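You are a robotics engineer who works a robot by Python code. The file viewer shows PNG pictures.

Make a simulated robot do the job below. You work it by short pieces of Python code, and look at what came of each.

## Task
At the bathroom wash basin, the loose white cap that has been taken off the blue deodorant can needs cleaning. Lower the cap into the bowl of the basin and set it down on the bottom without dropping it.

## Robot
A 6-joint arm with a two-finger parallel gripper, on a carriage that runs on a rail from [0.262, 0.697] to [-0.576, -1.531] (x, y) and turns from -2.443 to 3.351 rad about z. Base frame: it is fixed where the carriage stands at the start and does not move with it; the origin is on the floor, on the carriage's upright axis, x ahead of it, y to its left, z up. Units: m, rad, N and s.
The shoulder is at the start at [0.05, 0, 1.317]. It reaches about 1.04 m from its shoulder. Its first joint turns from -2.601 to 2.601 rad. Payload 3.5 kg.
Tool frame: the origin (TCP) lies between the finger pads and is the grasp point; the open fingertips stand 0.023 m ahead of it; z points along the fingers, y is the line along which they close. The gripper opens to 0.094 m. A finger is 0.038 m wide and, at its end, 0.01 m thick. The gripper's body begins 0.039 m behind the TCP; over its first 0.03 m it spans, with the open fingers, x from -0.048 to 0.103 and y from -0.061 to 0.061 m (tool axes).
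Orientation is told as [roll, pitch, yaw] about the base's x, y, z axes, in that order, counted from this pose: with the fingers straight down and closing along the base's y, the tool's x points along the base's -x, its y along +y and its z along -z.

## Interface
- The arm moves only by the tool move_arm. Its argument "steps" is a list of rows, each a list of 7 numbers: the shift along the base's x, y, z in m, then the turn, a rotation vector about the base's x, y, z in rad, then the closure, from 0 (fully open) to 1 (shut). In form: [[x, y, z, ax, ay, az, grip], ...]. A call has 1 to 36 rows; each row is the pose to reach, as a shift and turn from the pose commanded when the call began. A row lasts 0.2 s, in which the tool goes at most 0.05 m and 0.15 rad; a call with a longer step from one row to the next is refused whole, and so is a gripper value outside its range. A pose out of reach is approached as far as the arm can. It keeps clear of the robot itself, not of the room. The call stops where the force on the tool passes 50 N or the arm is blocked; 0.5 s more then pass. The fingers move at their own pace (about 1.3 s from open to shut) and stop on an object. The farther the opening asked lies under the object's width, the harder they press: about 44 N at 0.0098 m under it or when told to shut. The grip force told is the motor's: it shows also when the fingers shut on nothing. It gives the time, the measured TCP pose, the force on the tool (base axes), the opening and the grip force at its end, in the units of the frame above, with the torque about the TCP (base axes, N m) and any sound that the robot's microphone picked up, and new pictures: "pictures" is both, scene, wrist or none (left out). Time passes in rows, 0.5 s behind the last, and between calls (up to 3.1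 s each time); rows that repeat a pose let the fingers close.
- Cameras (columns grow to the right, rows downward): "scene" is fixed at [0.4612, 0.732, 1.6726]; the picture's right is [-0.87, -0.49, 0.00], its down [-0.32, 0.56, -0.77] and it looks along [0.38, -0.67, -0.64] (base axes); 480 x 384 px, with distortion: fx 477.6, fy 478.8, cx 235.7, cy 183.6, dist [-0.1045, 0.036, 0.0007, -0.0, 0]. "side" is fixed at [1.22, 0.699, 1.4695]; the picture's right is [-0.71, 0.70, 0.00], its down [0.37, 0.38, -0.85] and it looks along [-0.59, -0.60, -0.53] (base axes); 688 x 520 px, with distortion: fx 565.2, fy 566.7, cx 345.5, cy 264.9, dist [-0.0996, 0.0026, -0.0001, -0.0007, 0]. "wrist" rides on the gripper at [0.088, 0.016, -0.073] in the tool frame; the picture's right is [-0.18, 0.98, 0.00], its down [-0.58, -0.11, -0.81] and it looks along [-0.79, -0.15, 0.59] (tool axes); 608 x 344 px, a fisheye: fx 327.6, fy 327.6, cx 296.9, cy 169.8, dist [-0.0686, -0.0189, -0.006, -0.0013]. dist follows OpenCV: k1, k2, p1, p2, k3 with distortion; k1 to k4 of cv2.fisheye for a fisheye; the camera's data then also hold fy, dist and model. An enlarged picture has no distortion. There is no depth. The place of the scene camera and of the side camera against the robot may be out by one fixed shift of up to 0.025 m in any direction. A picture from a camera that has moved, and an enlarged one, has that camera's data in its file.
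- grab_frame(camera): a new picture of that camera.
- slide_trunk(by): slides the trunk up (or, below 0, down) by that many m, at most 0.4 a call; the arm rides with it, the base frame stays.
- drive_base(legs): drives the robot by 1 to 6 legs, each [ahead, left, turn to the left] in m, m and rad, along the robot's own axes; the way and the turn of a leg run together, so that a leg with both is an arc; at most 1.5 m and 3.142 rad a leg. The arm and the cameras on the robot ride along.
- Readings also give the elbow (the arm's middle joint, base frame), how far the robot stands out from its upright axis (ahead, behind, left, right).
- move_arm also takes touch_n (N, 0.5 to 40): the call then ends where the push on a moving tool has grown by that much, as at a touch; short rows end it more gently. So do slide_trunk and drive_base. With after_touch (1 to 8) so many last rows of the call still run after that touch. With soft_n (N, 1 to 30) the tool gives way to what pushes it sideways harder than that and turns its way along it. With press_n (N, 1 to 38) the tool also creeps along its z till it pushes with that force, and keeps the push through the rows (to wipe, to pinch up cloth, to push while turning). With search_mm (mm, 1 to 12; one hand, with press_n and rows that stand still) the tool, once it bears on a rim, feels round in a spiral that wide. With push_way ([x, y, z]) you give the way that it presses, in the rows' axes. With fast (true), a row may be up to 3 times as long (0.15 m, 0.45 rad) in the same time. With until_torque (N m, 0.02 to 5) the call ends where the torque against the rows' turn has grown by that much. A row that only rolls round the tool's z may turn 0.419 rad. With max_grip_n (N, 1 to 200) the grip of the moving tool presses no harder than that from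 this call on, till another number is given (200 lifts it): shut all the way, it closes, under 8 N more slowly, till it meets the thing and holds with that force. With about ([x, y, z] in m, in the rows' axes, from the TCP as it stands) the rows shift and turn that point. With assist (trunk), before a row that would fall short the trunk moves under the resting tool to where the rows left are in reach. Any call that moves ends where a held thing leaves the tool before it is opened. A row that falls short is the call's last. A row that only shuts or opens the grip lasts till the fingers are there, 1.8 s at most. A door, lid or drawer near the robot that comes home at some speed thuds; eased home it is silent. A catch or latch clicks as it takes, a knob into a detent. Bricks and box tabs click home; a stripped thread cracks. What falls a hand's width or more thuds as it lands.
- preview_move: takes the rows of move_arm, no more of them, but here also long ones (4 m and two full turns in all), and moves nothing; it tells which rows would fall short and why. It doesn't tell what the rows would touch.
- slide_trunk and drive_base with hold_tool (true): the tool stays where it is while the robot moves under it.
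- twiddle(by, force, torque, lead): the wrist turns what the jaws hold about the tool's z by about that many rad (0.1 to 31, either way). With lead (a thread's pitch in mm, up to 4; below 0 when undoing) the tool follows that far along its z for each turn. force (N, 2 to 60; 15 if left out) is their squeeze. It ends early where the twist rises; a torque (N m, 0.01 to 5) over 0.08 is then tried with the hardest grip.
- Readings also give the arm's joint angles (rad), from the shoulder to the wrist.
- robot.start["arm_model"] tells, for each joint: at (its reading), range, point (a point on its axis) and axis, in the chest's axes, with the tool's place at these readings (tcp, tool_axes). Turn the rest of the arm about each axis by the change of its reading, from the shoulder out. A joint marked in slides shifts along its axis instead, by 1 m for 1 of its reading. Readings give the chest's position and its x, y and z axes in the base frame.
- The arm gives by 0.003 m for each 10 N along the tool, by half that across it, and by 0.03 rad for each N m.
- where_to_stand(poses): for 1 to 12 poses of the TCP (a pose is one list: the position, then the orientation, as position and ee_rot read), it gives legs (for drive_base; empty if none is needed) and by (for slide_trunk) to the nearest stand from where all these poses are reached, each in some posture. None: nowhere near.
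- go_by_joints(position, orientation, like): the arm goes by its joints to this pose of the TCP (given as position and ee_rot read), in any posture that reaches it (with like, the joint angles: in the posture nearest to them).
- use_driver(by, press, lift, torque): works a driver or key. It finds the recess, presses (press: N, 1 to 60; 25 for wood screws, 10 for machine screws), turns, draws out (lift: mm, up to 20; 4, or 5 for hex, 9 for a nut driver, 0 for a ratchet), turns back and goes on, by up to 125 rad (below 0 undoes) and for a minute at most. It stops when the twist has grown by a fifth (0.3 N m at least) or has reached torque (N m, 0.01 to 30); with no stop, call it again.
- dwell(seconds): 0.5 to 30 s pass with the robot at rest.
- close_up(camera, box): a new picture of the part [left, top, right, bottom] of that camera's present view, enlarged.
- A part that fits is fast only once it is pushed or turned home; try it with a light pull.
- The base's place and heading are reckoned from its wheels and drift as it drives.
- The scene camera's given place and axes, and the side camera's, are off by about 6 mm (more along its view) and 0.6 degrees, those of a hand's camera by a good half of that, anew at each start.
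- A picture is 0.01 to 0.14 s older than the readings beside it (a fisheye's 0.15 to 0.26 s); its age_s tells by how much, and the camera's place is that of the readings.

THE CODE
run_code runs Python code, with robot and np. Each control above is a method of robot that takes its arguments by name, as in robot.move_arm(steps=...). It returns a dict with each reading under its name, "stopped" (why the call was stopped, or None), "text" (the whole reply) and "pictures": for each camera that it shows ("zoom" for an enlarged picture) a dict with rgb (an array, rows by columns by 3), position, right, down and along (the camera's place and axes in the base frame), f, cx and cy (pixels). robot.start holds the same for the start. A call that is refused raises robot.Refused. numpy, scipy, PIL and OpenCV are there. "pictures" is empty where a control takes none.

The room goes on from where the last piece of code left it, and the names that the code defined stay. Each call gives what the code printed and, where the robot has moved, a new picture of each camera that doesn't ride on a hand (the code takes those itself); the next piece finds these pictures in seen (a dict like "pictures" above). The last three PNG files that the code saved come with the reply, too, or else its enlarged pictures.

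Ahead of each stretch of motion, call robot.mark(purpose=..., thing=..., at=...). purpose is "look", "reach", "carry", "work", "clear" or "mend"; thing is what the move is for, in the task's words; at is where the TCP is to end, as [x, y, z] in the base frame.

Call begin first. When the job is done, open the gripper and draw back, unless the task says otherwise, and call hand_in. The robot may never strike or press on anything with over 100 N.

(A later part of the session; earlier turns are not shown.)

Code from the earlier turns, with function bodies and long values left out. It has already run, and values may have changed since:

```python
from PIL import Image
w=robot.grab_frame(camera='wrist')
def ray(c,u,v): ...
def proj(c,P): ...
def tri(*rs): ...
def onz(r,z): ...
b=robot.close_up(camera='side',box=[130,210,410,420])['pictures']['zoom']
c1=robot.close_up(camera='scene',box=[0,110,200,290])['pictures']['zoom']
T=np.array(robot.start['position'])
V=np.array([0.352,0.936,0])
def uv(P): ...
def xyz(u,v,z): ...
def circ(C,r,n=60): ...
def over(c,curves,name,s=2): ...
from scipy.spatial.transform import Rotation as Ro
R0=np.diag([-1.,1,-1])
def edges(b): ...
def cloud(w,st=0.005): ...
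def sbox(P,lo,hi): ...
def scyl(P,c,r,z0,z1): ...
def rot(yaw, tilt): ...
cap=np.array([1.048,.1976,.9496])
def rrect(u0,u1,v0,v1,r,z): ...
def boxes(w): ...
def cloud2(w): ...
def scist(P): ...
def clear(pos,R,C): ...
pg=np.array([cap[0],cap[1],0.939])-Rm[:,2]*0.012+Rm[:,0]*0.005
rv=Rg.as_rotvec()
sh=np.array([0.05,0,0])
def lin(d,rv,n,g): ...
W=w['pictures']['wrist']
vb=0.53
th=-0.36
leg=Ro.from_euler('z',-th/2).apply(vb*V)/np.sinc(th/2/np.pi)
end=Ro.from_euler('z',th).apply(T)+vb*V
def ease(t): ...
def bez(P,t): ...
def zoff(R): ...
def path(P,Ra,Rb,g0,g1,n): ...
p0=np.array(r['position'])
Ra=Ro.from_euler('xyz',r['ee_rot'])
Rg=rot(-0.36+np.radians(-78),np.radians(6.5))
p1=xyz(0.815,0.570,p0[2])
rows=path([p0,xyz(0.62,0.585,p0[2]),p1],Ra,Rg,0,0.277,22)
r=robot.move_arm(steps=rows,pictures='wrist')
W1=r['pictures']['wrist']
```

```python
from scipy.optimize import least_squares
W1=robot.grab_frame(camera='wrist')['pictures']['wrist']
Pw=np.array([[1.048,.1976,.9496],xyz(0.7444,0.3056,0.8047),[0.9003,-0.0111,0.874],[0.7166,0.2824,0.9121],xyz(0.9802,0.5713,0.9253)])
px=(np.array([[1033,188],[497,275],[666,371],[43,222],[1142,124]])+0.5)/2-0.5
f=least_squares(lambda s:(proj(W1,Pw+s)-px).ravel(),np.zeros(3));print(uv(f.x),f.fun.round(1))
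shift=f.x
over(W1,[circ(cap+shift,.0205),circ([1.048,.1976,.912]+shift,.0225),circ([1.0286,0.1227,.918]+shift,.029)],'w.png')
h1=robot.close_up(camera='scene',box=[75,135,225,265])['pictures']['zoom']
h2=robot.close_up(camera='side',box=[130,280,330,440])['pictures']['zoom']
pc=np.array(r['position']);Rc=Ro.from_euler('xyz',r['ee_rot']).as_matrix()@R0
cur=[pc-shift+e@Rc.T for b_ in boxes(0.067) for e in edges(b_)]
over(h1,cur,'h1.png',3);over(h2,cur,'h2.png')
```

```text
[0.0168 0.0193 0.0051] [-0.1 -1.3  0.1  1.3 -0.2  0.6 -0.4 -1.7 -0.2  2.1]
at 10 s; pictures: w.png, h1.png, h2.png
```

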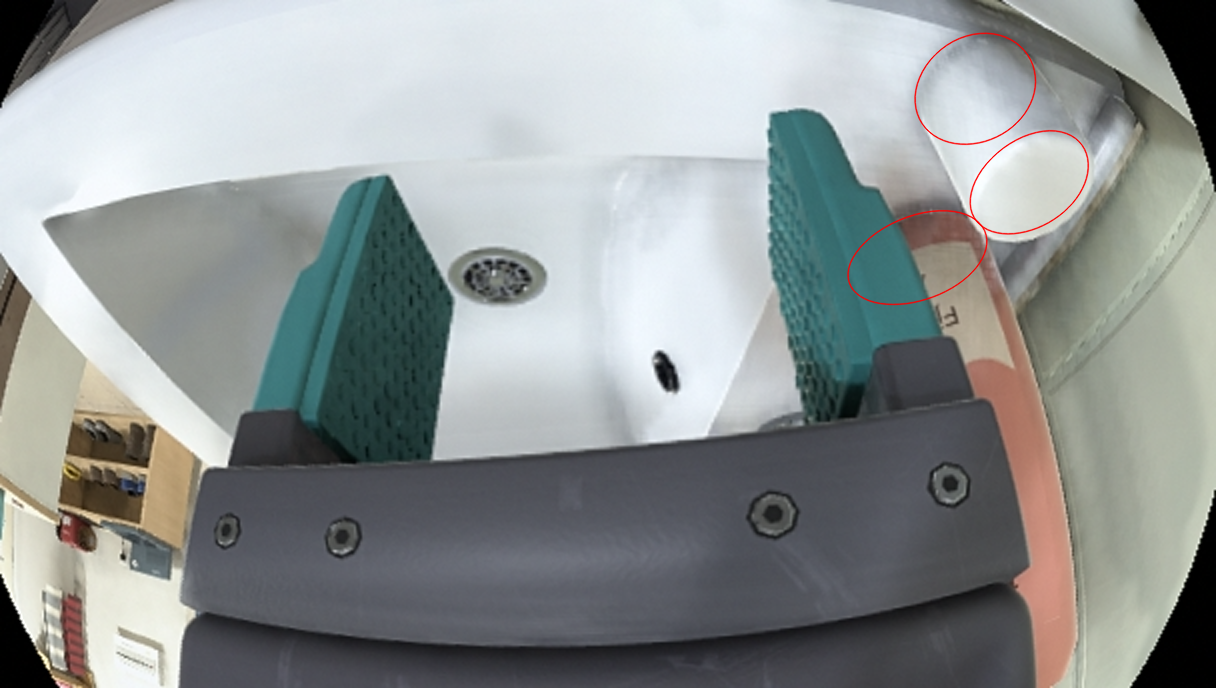

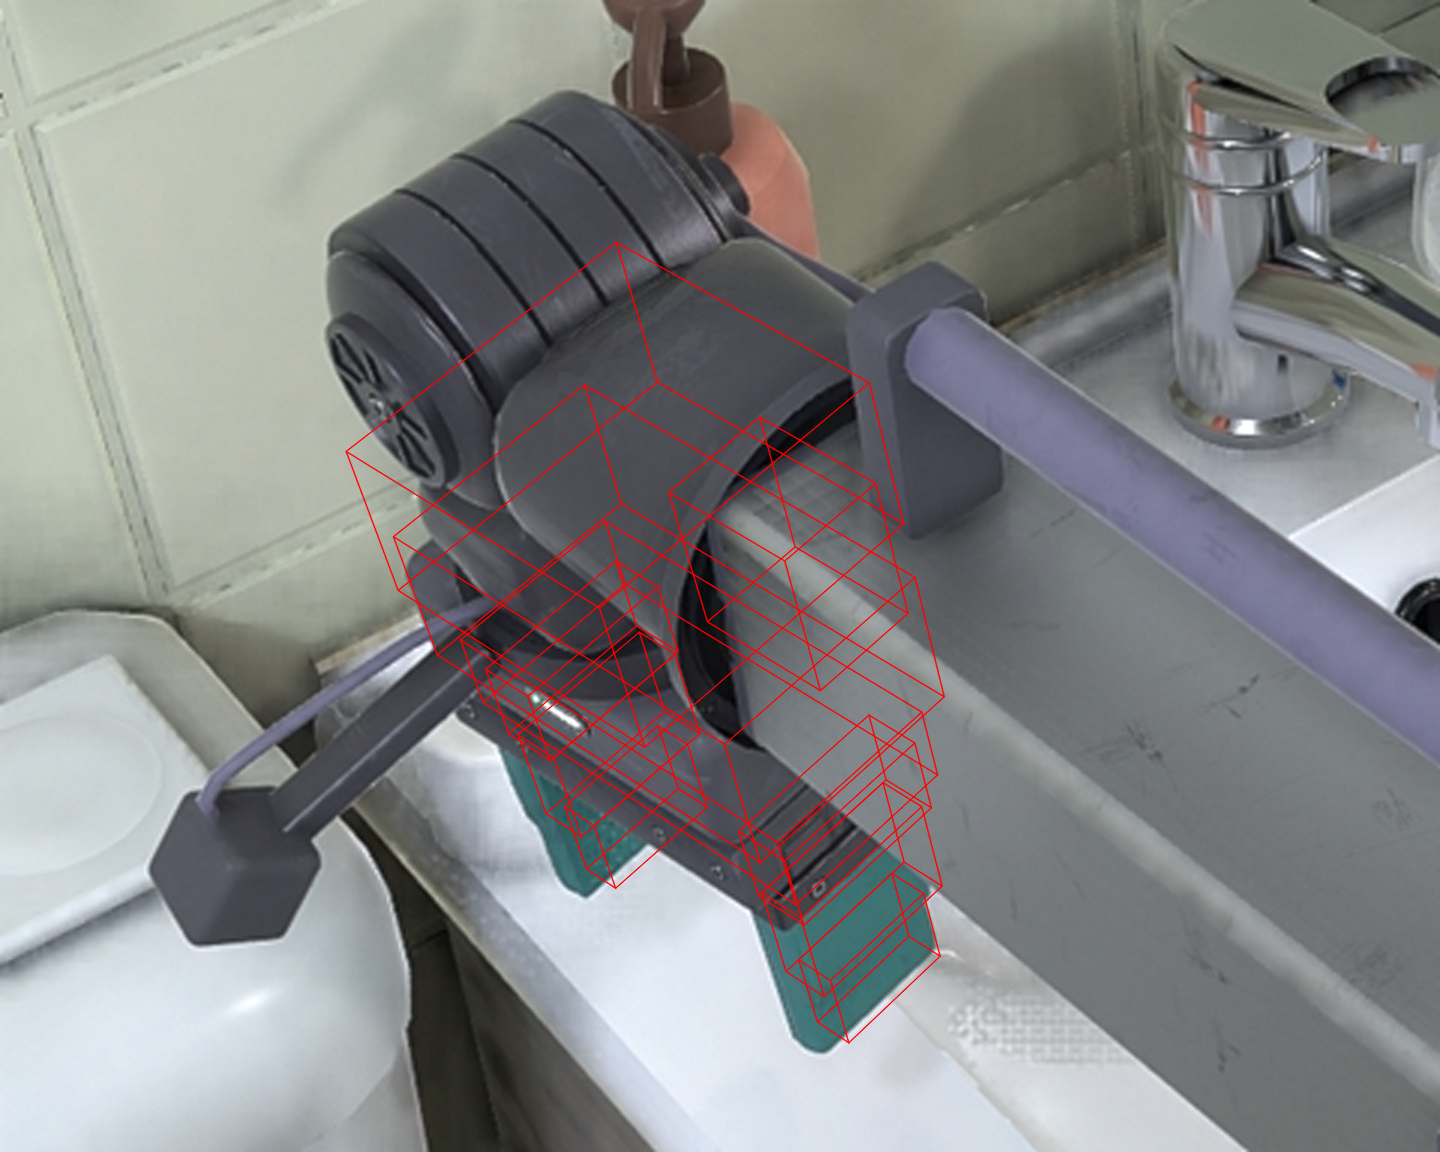

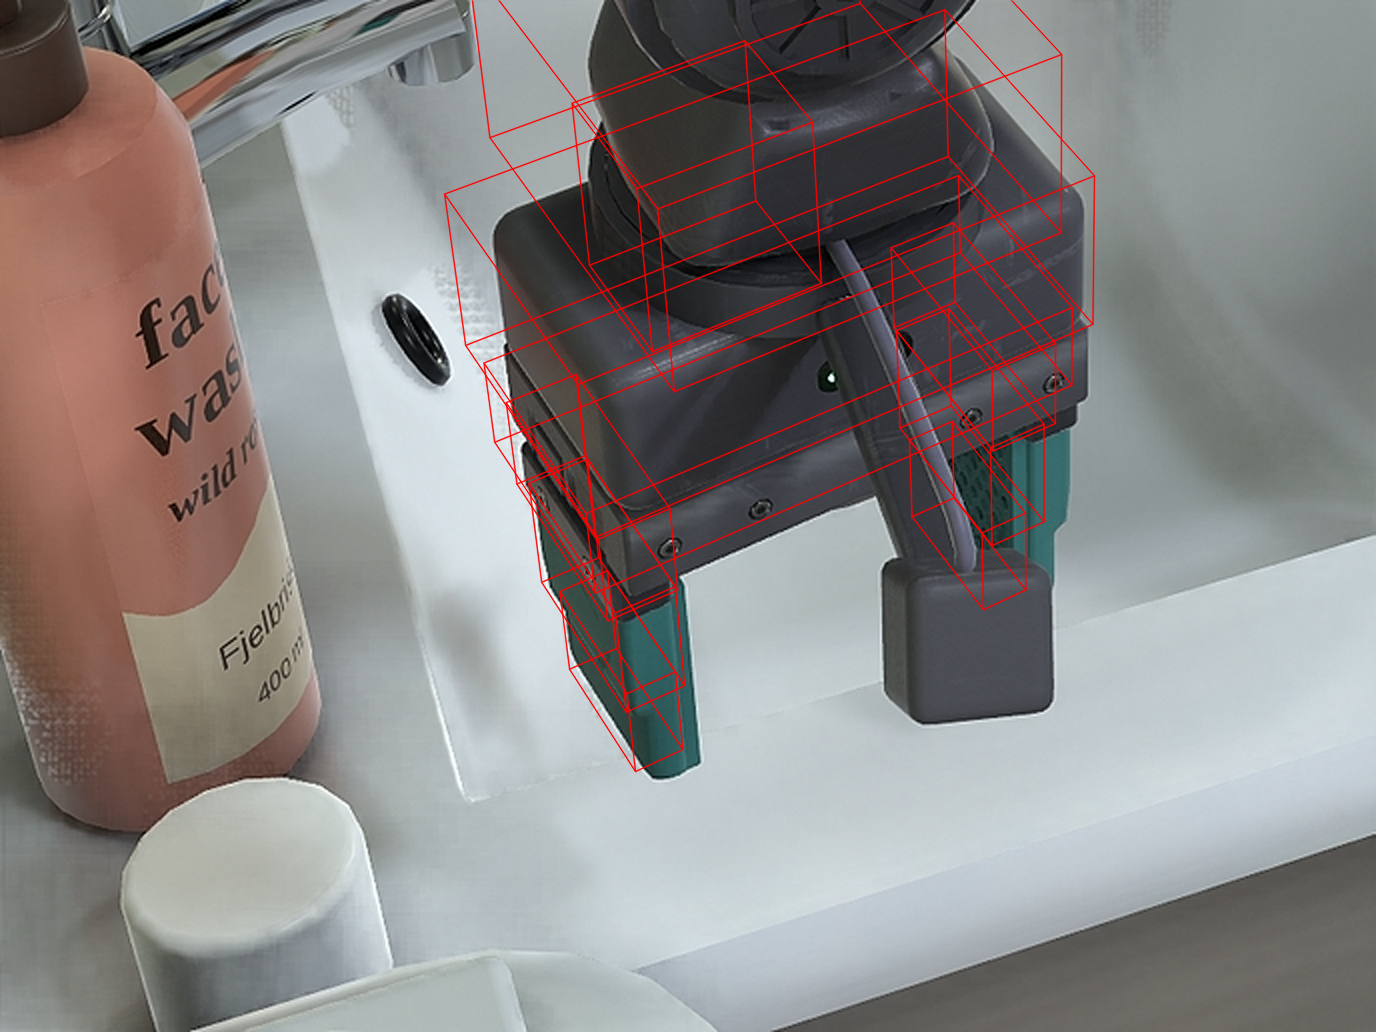

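```python
def un(p,s): return [(x+0.5)/s-0.5 for x in p]
pts={}
for n,p,q in [('s+2',(470,710),(670,548)),('s-1',(657,835),(971,416)),('s-2',(715,873),(1053,383)),('tip+ inner',(586,897),(700,766)),('camcable',(208,808),(966,567))]:
    P,e=tri(ray(h1,*un(p,3)),ray(h2,*un(q,2)));pts[n]=P;print(n,uv(P),e,'tool(no shift)',(Rc.T@(P-pc)).round(4))
# screws in the tool frame from the wrist camera
sp=[un(p,2) for p in [(949,484),(772,514),(343,537),(227,530)]]
half=np.linalg.norm(pts['s+2']-pts['s-2'])/2
f=least_squares(lambda x:(proj(W1,pc+np.array([[x[0],x[3]+y,x[1]] for y in (half,x[2],-x[2],-half)])@Rc.T)-sp).ravel(),[0.02,-0.045,0.02,0]);print(half,f.x.round(4),f.fun.round(1))
s2=pc+Rc@np.array([f.x[0],0,f.x[1]])-(pts['s+2']+pts['s-2'])/2;print('shift by screws',uv(s2))
s3=pc+Rc@np.array([0.018,0.0335,0.0225])-pts['tip+ inner'];print('shift by tip',uv(s3))
print(proj(W1,pc+np.array([[.019,.0335,.023],[.019,-.0335,.023],[-.019,-.0335,.023]])@Rc.T)*2+.5,'seen (771,113),(386,176),(453,300)')
```

```text
s+2 [0.8282 0.5931 1.0327] [0.0002, 0.0002] tool(no shift) [ 0.0166  0.0183 -0.0462]
s-1 [0.7683 0.5815 1.0335] [0.0004, 0.0004] tool(no shift) [ 0.0174 -0.0428 -0.0471]
s-2 [0.751 0.578 1.033] [0.0003, 0.0003] tool(no shift) [ 0.0174 -0.0604 -0.0466]
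tip+ inner [0.8268 0.576  0.9622] [0.0004, 0.0004] tool(no shift) [0.0082 0.0134 0.0257]
camcable [0.7926 0.6646 1.0756] [0.0, 0.0] tool(no shift) [ 0.0885 -0.0021 -0.0975]
0.03934097736457497 [ 0.0307 -0.0529  0.0215  0.0007] [ 0.1  0.8  0.1  0.4  0.1 -0.7 -0.1 -0.8]
shift by screws [0.0177 0.0184 0.0049]
shift by tip [0.0177 0.014  0.0021]
[[758.24350212 115.88431028]
 [403.415096   170.96522768]
 [465.7248569  294.85676198]] seen (771,113),(386,176),(453,300)
at 10 s; pictures: none, as the robot has not moved
```

```python
shift=xyz(0.0175,0.0145,0.0025)
print('nozzle',uv(tri(ray(c1,661/2,163/2),ray(b,46,153))[0]))
_b=boxes
def boxes(w):
    B=_b(w);return [((-0.019,0.019),y,z) if x==(-0.015,0.015) else (x,y,z) for x,y,z in B]
C=cloud2(0.068)
C=np.vstack([C,[[-0.066,0,z] for z in np.linspace(-0.18,-0.15,4)],[[-0.058,0,z] for z in np.linspace(-0.15,-0.11,4)]])
shoulder=np.array(r['chest position'])+0.05*np.array(r['chest axes'][0])
def G(yd,td,ld,ox,h):
    Rr=rot(-0.36+np.radians(yd),np.radians(td))*Ro.from_euler('x',np.radians(ld));R=Rr.as_matrix()@R0
    return np.array([cap[0],cap[1],0.939])-R[:,2]*h+R[:,0]*ox,Rr,R
for yd in (-85,-78,-72):
  for td in (5,6.5):
    for ld in (2,3):
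        pos,Rr,R=G(yd,td,ld,0.006,0.012)
        wr=pos+shift-0.172*R[:,2]
        print(yd,td,ld,round(np.linalg.norm((wr-shoulder)[:2]),4),{k:round(float(v),3) for k,v in clear(pos,R,C).items()},'up',round(clear(pos+[0,0,.036],R,C)['valve'],3))
```

```text
nozzle [0.8875 0.5004 1.1191]
-85 5 2 0.8729 {'wall': 0.021, 'bottle': 0.007, 'cist': 0.014, 'valve': 0.031, 'shelf': 0.107, 'counter': 0.012} up 0.004
-85 5 3 0.8697 {'wall': 0.022, 'bottle': 0.007, 'cist': 0.014, 'valve': 0.031, 'shelf': 0.108, 'counter': 0.012} up 0.006
-85 6.5 2 0.8728 {'wall': 0.021, 'bottle': 0.01, 'cist': 0.011, 'valve': 0.03, 'shelf': 0.108, 'counter': 0.012} up 0.004
-85 6.5 3 0.8696 {'wall': 0.022, 'bottle': 0.01, 'cist': 0.011, 'valve': 0.031, 'shelf': 0.108, 'counter': 0.011} up 0.005
-78 5 2 0.8703 {'wall': 0.02, 'bottle': 0.006, 'cist': 0.014, 'valve': 0.031, 'shelf': 0.107, 'counter': 0.012} up 0.006
-78 5 3 0.8671 {'wall': 0.021, 'bottle': 0.006, 'cist': 0.014, 'valve': 0.032, 'shelf': 0.108, 'counter': 0.012} up 0.006
-78 6.5 2 0.8696 {'wall': 0.02, 'bottle': 0.009, 'cist': 0.011, 'valve': 0.031, 'shelf': 0.108, 'counter': 0.012} up 0.003
-78 6.5 3 0.8665 {'wall': 0.022, 'bottle': 0.009, 'cist': 0.011, 'valve': 0.031, 'shelf': 0.108, 'counter': 0.011} up 0.005
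-72 5 2 0.8682 {'wall': 0.02, 'bottle': 0.006, 'cist': 0.01, 'valve': 0.032, 'shelf': 0.107, 'counter': 0.012} up 0.006
-72 5 3 0.8651 {'wall': 0.021, 'bottle': 0.006, 'cist': 0.01, 'valve': 0.034, 'shelf': 0.108, 'counter': 0.012} up 0.007
-72 6.5 2 0.867 {'wall': 0.02, 'bottle': 0.01, 'cist': 0.01, 'valve': 0.031, 'shelf': 0.108, 'counter': 0.012} up 0.005
-72 6.5 3 0.8639 {'wall': 0.022, 'bottle': 0.009, 'cist': 0.01, 'valve': 0.033, 'shelf': 0.108, 'counter': 0.011} up 0.005
at 10 s; pictures: none, as the robot has not moved
```

```python
wr=pc-shift-0.172*Rc[:,2];ad=wr+shift-shoulder;ad[2]=0;ad/=np.linalg.norm(ad);ax=np.cross(Rc[:,2],ad);ax/=np.linalg.norm(ax)
if ax@V>0: ax=-ax
pr=proj(h1,[wr+ax*k for k in (-0.045,0.05,0.06,0.07)])*3+1;print(pr.round())
ks=np.linspace(0.03,0.09,61);kk=ks[np.argmin(np.linalg.norm(proj(h1,[wr+ax*k for k in ks])*3+1-[732,185],axis=1))];print('cable end',kk)
pos,Rg,R=G(-78,6.5,2.5,0.007,0.012);pg=pos+shift;print(pg,uv(pg))
Ra=Ro.from_euler('xyz',r['ee_rot']);p0=np.array(r['position'])
p1=np.array([pg[0],pg[1],p0[2]])
rows=path([p0,xyz(0.86,0.581,p0[2]),p1],Ra,Rg,0.277,0.277,14)
pv=robot.preview_move(steps=rows)['text'];print(pv)
if kk<0.068 and pv.startswith('every'):
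    robot.mark(purpose='reach',thing='white cap',at=[float(x) for x in pg])
    r=robot.move_arm(steps=rows,touch_n=5,pictures='wrist');print(r['text'],p1,Rg.as_euler('xyz'))
    W2=r['pictures']['wrist']
    Image.fromarray(W2['rgb']).resize((1216,688),Image.LANCZOS).save('w.png')
    h1=robot.close_up(camera='scene',box=[30,100,190,250])['pictures']['zoom']
    h2=robot.close_up(camera='side',box=[50,230,290,460])['pictures']['zoom']
    over(h1,[],'h1.png',2);over(h2,[],'h2.png')
```

```text
[[362. 425.]
 [752. 178.]
 [790. 153.]
 [829. 129.]]
cable end 0.046
[1.07021325 0.21330863 0.95261909] [0.9266 0.5764 0.9526]
every row is in reach
time: 15.5
position: [1.0712, 0.2154, 0.9886]
ee_rot: [0.04, -0.111, -1.723]
ft_force: [1.0, 0.3, -0.2]
moment: [-0.01, 0.0, 0.0]
width: 0.067
grasp_force: 0.1
joint angles: [-0.086, 0.0, 0.237, 0.23, -0.106, -1.515, 1.44]
elbow: [0.9692, 0.2632, 1.1589]
joints allow a turn about the tool's z of: [1.571, -4.363]
trunk travel left (down, up): [-0.685, 0.285]
robot x, y, heading: [0.1885, 0.4965, -0.366]
stands out: [0.977, 0.218, 0.425, 2.377]
chest position: [0.1864, 0.4964, 1.1603]
chest axes: [[0.9327, -0.3608, 0.0], [0.3608, 0.9327, 0.0], [0.0, 0.0, 1.0]] [1.07021325 0.21330863 0.9887    ] [ 0.04363323 -0.1134464  -1.72135682]
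at 16 s; pictures: scene, side, w.png, h1.png, h2.png
```

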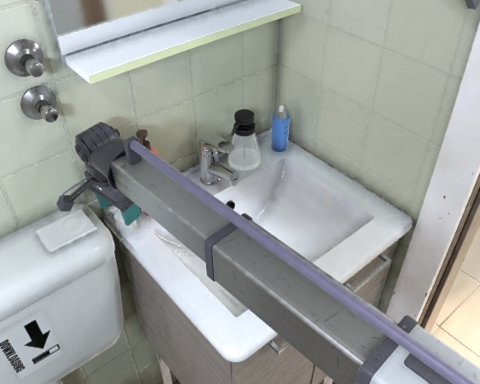

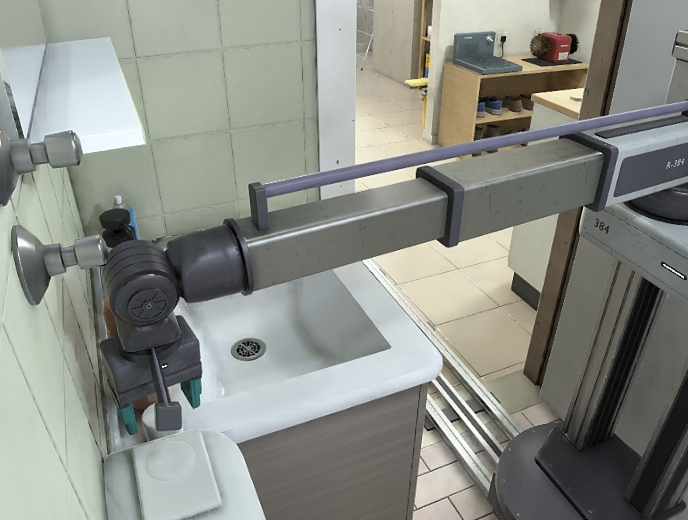

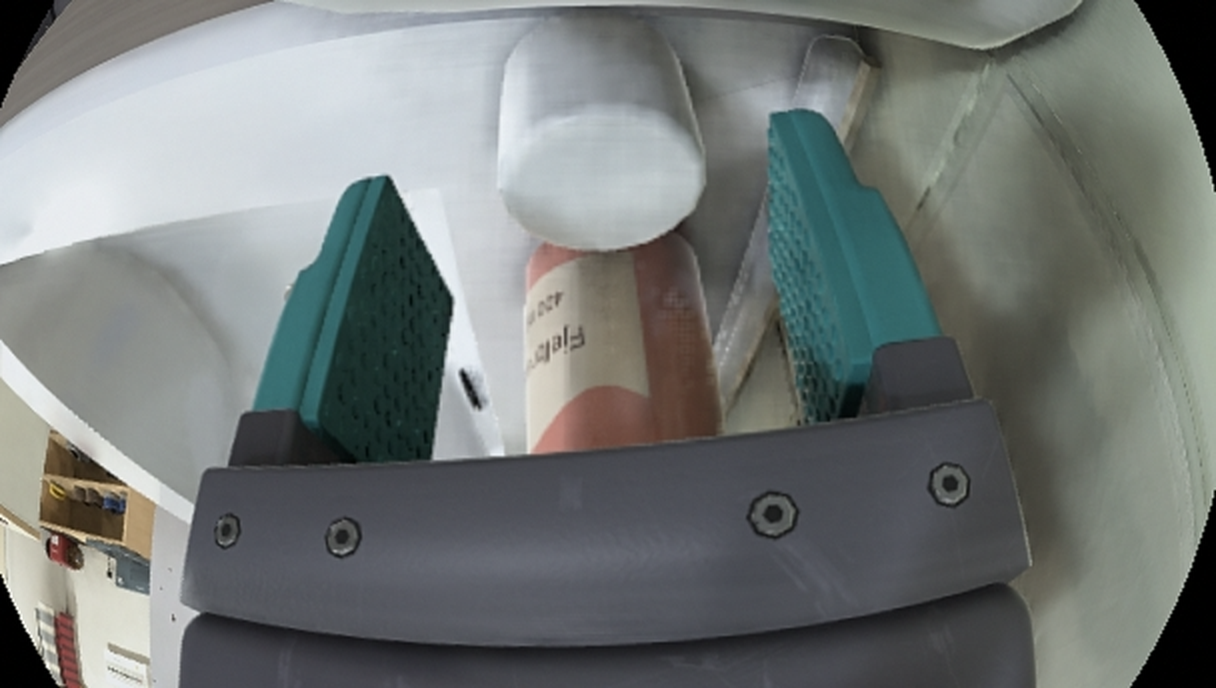

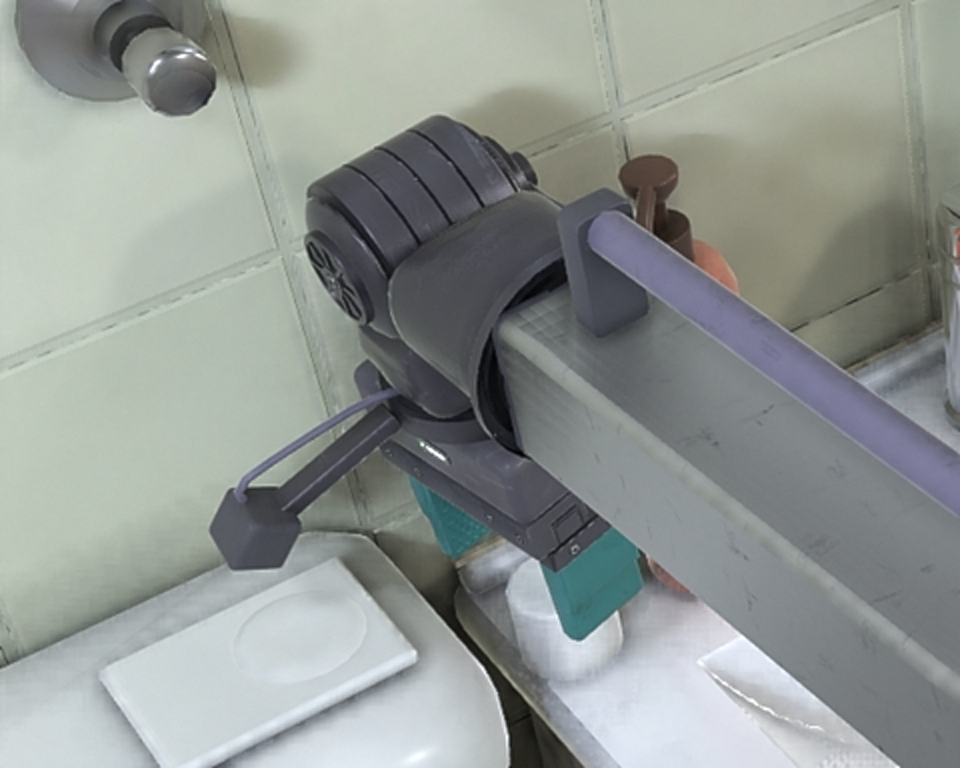

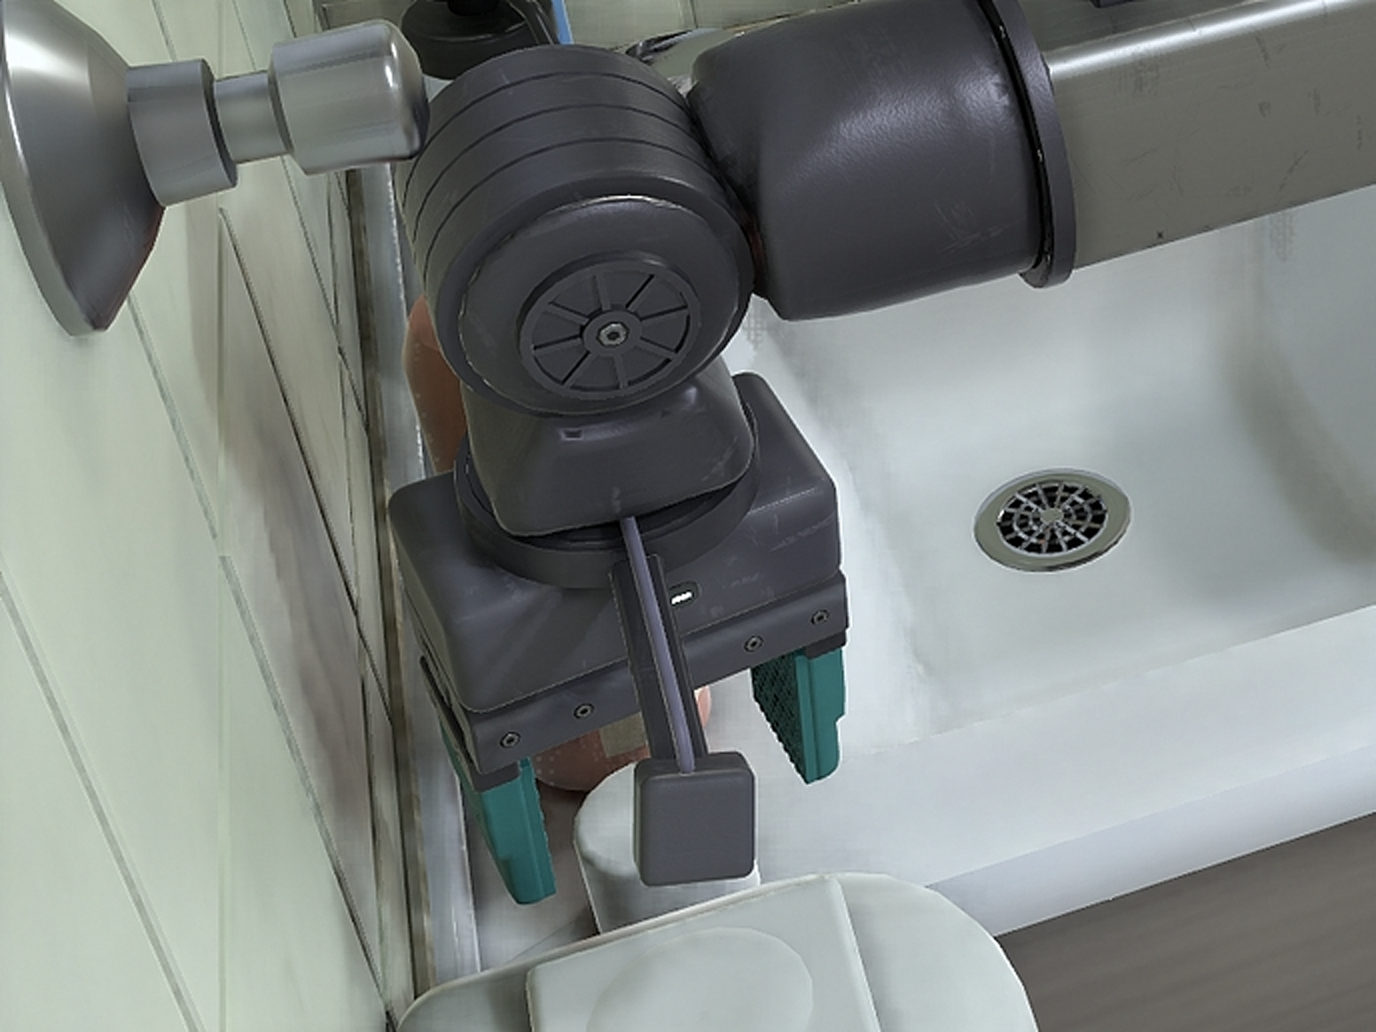

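```python
pc=np.array(r['position']);Rc=Ro.from_euler('xyz',r['ee_rot']).as_matrix()@R0
for n,p,q in [('s+2',(387,452),(510,740)),('s-2',(520,538),(820,617)),('tip+ inner',(453,558),(555,893)),('tip- outer',(578,639),(835,770)),('cam low',(281,566),(752,872))]:
    P,e=tri(ray(h1,*un(p,2)),ray(h2,*un(q,2)));print(n,uv(P),e,'tool',(Rc.T@(P+shift-pc)).round(4))
print('cap by wrist',uv(tri(ray(W1,*un((1033,188),2)),ray(W2,*un((602,178),2)))[0]),'expected',uv(cap+shift))
print('cap in tool at grasp',(Rc.T@(cap+shift-[0,0,.01]-(pc-[0,0,.036]))).round(4))
print({k:round(float(v),3) for k,v in clear(pc-shift-[0,0,.036],Rc,C).items()})
```

```text
s+2 [0.9379 0.6031 1.0352] [0.0003, 0.0003] tool [ 0.0266  0.0381 -0.0509]
s-2 [0.8609 0.5855 1.0313] [0.0001, 0.0001] tool [ 0.0257 -0.041  -0.05  ]
tip+ inner [0.9394 0.5867 0.9647] [0.0002, 0.0002] tool [0.0181 0.0333 0.0209]
tip- outer [0.8637 0.5696 0.9621] [0.0004, 0.0004] tool [ 0.0172 -0.0444  0.0205]
cam low [0.8927 0.6696 1.0405] [0.0024, 0.0024] tool [ 0.0999  0.0081 -0.0656]
cap by wrist [0.9324 0.57   0.9511] expected [0.9289 0.5683 0.9521]
cap in tool at grasp [-0.0093 -0.0006  0.0116]
{'wall': 0.021, 'bottle': 0.012, 'cist': 0.01, 'valve': 0.03, 'shelf': 0.108, 'counter': 0.011}
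at 16 s; pictures: none, as the robot has not moved
```

```python
robot.mark(purpose='reach',thing='white cap',at=[float(x) for x in pc-[0,0,.037]])
r=robot.slide_trunk(by=-0.037,touch_n=4);print(r['text'])
if not r['stopped']:
    r=robot.move_arm(steps=[[0,0,0,0,0,0,1]],max_grip_n=15,pictures='wrist');print(r['text'])
W3=robot.grab_frame(camera='wrist')['pictures']['wrist']
Image.fromarray(W3['rgb']).resize((1216,688),Image.LANCZOS).save('w.png')
h1=robot.close_up(camera='scene',box=[50,150,190,262])['pictures']['zoom'];over(h1,[],'h1.png',2)
```

```text
time: 18.4
position: [1.0707, 0.2155, 0.952]
ee_rot: [0.042, -0.111, -1.724]
ft_force: [-1.2, -0.8, 0.1]
moment: [0.02, -0.01, -0.01]
width: 0.067
grasp_force: 0.1
joint angles: [-0.086, 0.0, 0.237, 0.23, -0.106, -1.515, 1.44]
elbow: [0.9712, 0.2636, 1.1238]
trunk travel left (down, up): [-0.648, 0.322]
robot x, y, heading: [0.1885, 0.4965, -0.366]
stands out: [0.977, 0.218, 0.425, 2.377]
chest position: [0.1866, 0.4954, 1.1233]
chest axes: [[0.9327, -0.3608, 0.0], [0.3608, 0.9327, 0.0], [0.0, 0.0, 1.0]]
time: 20.6
position: [1.0706, 0.2155, 0.9521]
ee_rot: [0.042, -0.111, -1.724]
ft_force: [-0.7, -0.6, 1.0]
mean force: [0.07, 0.08, -0.2]
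moment: [-0.01, -0.03, 0.0]
width: 0.0433
grasp_force: 12.6
joint angles: [-0.086, 0.0, 0.237, 0.23, -0.106, -1.515, 1.44]
elbow: [0.9712, 0.2636, 1.1238]
joints allow a turn about the tool's z of: [1.571, -4.363]
trunk travel left (down, up): [-0.648, 0.322]
robot x, y, heading: [0.1885, 0.4965, -0.366]
stands out: [0.976, 0.218, 0.425, 2.377]
chest position: [0.1866, 0.4954, 1.1234]
chest axes: [[0.9327, -0.3608, 0.0], [0.3608, 0.9327, 0.0], [0.0, 0.0, 1.0]]
at 21 s; pictures: scene, side, w.png, h1.png
```

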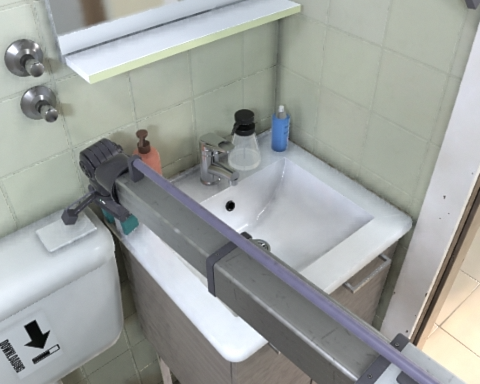

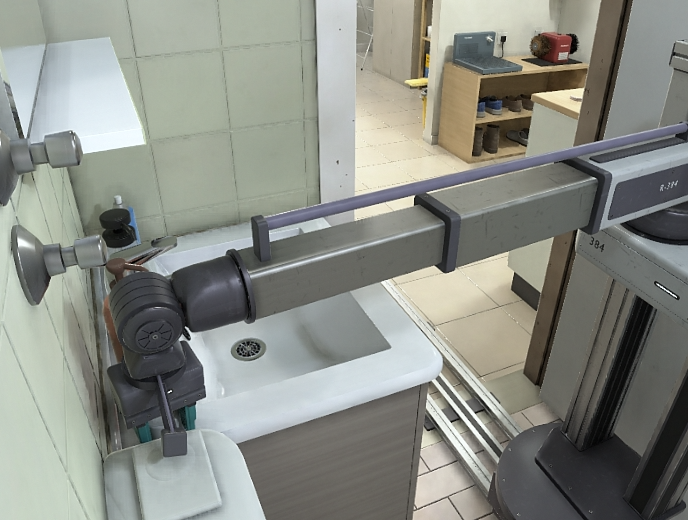

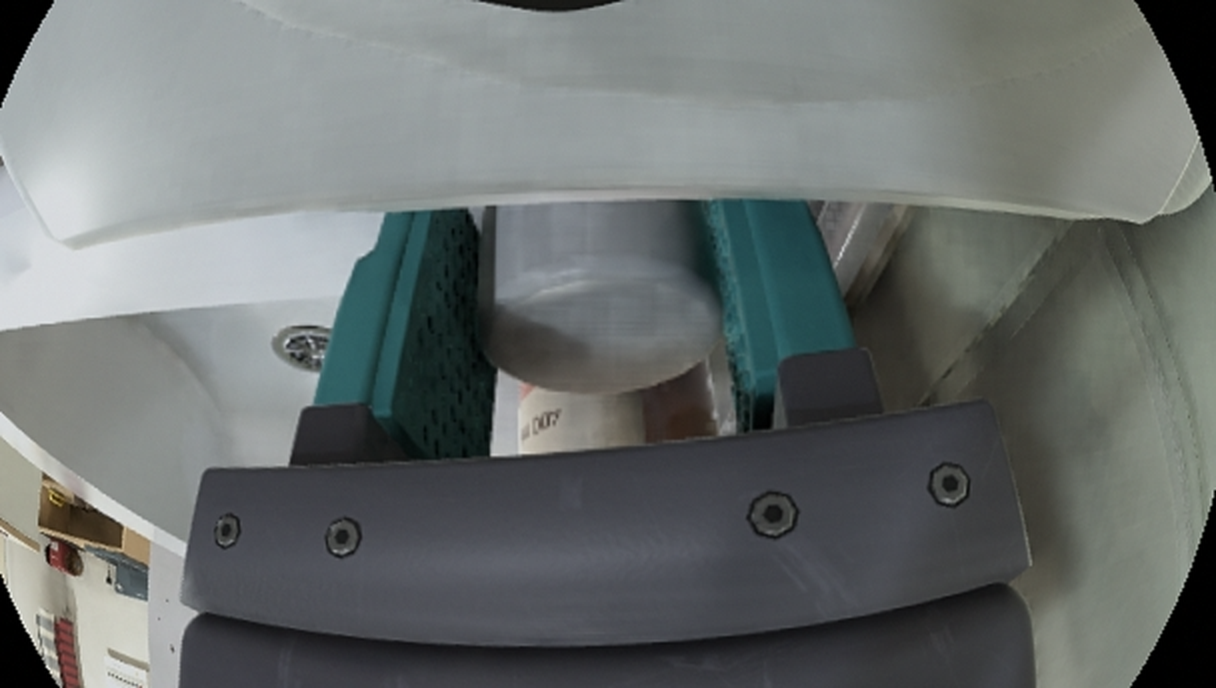

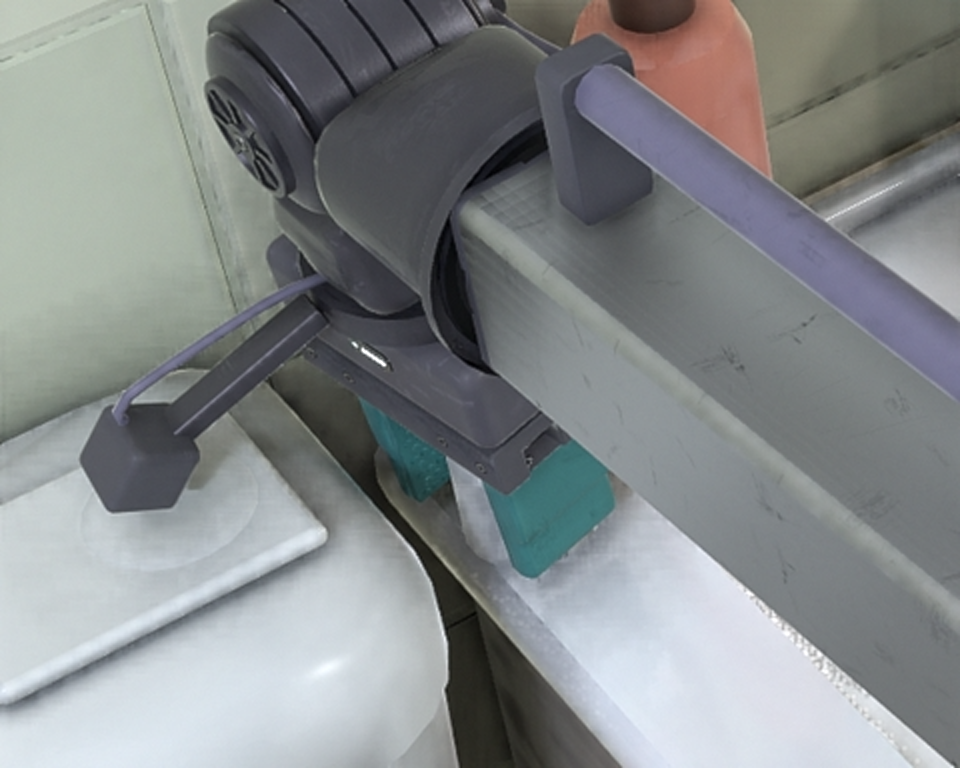

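```python
print('drain edges',[uv(onz(ray(b,*p),0.805)) for p in [(252,343),(340,333)]],'front crease',[uv(onz(ray(b,*p),0.812)) for p in [(410,260),(435,305),(470,345)]])
p0=np.array(r['position']);Ra=Ro.from_euler('xyz',r['ee_rot'])
rel=p0-(cap+shift);rel[2]=0
place=xyz(0.684,0.307,0.806+0.0375)+shift+rel
robot.mark(purpose='carry',thing='white cap',at=[float(x) for x in place])
r=robot.slide_trunk(by=0.03);print(r['text'])
p0=np.array(r['position']);Ra=Ro.from_euler('xyz',r['ee_rot'])
Rp=rot(-0.36+np.radians(-78),np.radians(6.4))
P=[p0,xyz(0.78,0.585,p0[2]),xyz(0.72,0.50,p0[2]),np.array([place[0],place[1],p0[2]])]
rows=path(P,Ra,Rp,1,1,18)
Cc=cloud2(0.044)
mins=[min(v for k,v in clear(p0+np.array(x[:3])-shift,(Ro.from_rotvec(x[3:6])*Ra).as_matrix()@R0,Cc).items()) for x in rows];print(np.round(mins,3))
pv=robot.preview_move(steps=rows)['text'];print(pv)
if not r['stopped'] and r['width']>0.04 and min(mins)>0.009 and pv.startswith('every'):
    r=robot.move_arm(steps=rows,pictures='wrist');print(r['text'],place)
    Image.fromarray(r['pictures']['wrist']['rgb']).resize((1216,688),Image.LANCZOS).save('w.png')
    h1=robot.close_up(camera='scene',box=[200,140,360,290])['pictures']['zoom']
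    h2=robot.close_up(camera='side',box=[180,200,400,380])['pictures']['zoom']
    cur=[circ(xyz(0.684,0.307,0.806),.0225)]
    over(h1,cur,'h1.png',2);over(h2,cur,'h2.png')
```

```text
drain edges [array([0.7749, 0.3015, 0.805 ]), array([0.7124, 0.3168, 0.805 ])] front crease [array([0.638 , 0.2629, 0.812 ]), array([0.6393, 0.3229, 0.812 ]), array([0.6319, 0.3758, 0.812 ])]
time: 21.4
position: [1.0711, 0.2149, 0.9818]
ee_rot: [0.042, -0.111, -1.724]
ft_force: [-0.4, 0.0, 0.1]
moment: [0.02, 0.04, 0.02]
width: 0.0433
grasp_force: 12.6
joint angles: [-0.086, 0.0, 0.237, 0.23, -0.106, -1.515, 1.44]
elbow: [0.9748, 0.2632, 1.1539]
trunk travel left (down, up): [-0.678, 0.292]
robot x, y, heading: [0.1885, 0.4965, -0.366]
stands out: [0.976, 0.219, 0.425, 2.377]
chest position: [0.1876, 0.4948, 1.1533]
chest axes: [[0.9327, -0.3608, 0.0001], [0.3608, 0.9327, 0.0], [-0.0001, 0.0, 1.0]]
[0.006 0.013 0.016 0.018 0.023 0.037 0.041 0.041 0.042 0.042 0.042 0.042
 0.042 0.042 0.042 0.042 0.042 0.042]
every row is in reach
at 21 s; pictures: scene, side
```

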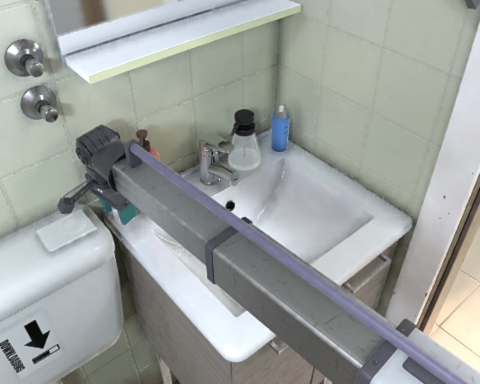

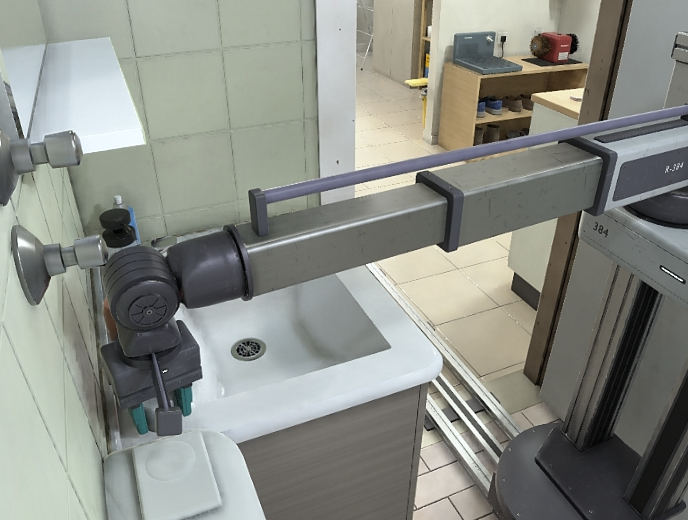

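```python
x=rows[0];c0=clear(p0+np.array(x[:3])-shift,(Ro.from_rotvec(x[3:6])*Ra).as_matrix()@R0,Cc);print({k:round(float(v),3) for k,v in c0.items()})
if min(v for k,v in c0.items() if k!='valve')>0.009:
    r=robot.move_arm(steps=rows,pictures='wrist');print(r['text'],place)
    Image.fromarray(r['pictures']['wrist']['rgb']).resize((1216,688),Image.LANCZOS).save('w.png')
    h1=robot.close_up(camera='scene',box=[200,140,360,290])['pictures']['zoom']
    h2=robot.close_up(camera='side',box=[180,200,400,380])['pictures']['zoom']
    cur=[circ(xyz(0.684,0.307,0.806),.0225)]
    over(h1,cur,'h1.png',2);over(h2,cur,'h2.png')
```

```text
{'wall': 0.025, 'bottle': 0.016, 'cist': 0.016, 'valve': 0.006, 'shelf': 0.079, 'counter': 0.041}
time: 25.4
position: [0.7708, 0.0645, 0.9818]
ee_rot: [0.005, -0.118, -1.716]
ft_force: [-1.6, -0.9, 0.8]
moment: [0.03, 0.01, 0.02]
width: 0.0432
grasp_force: 12.8
joint angles: [0.26, 0.0, 0.136, 0.131, -0.103, -1.51, 1.089]
elbow: [0.6921, 0.1472, 1.1502]
joints allow a turn about the tool's z of: [1.92, -4.014]
trunk travel left (down, up): [-0.678, 0.292]
robot x, y, heading: [0.1885, 0.4965, -0.366]
stands out: [0.752, 0.219, 0.425, 2.377]
chest position: [0.1872, 0.4965, 1.1515]
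chest axes: [[0.9327, -0.3608, 0.0], [0.3608, 0.9327, 0.0], [0.0, 0.0, 1.0]] [0.770888 0.064484 0.846   ]
at 25 s; pictures: scene, side, w.png, h1.png, h2.png
```

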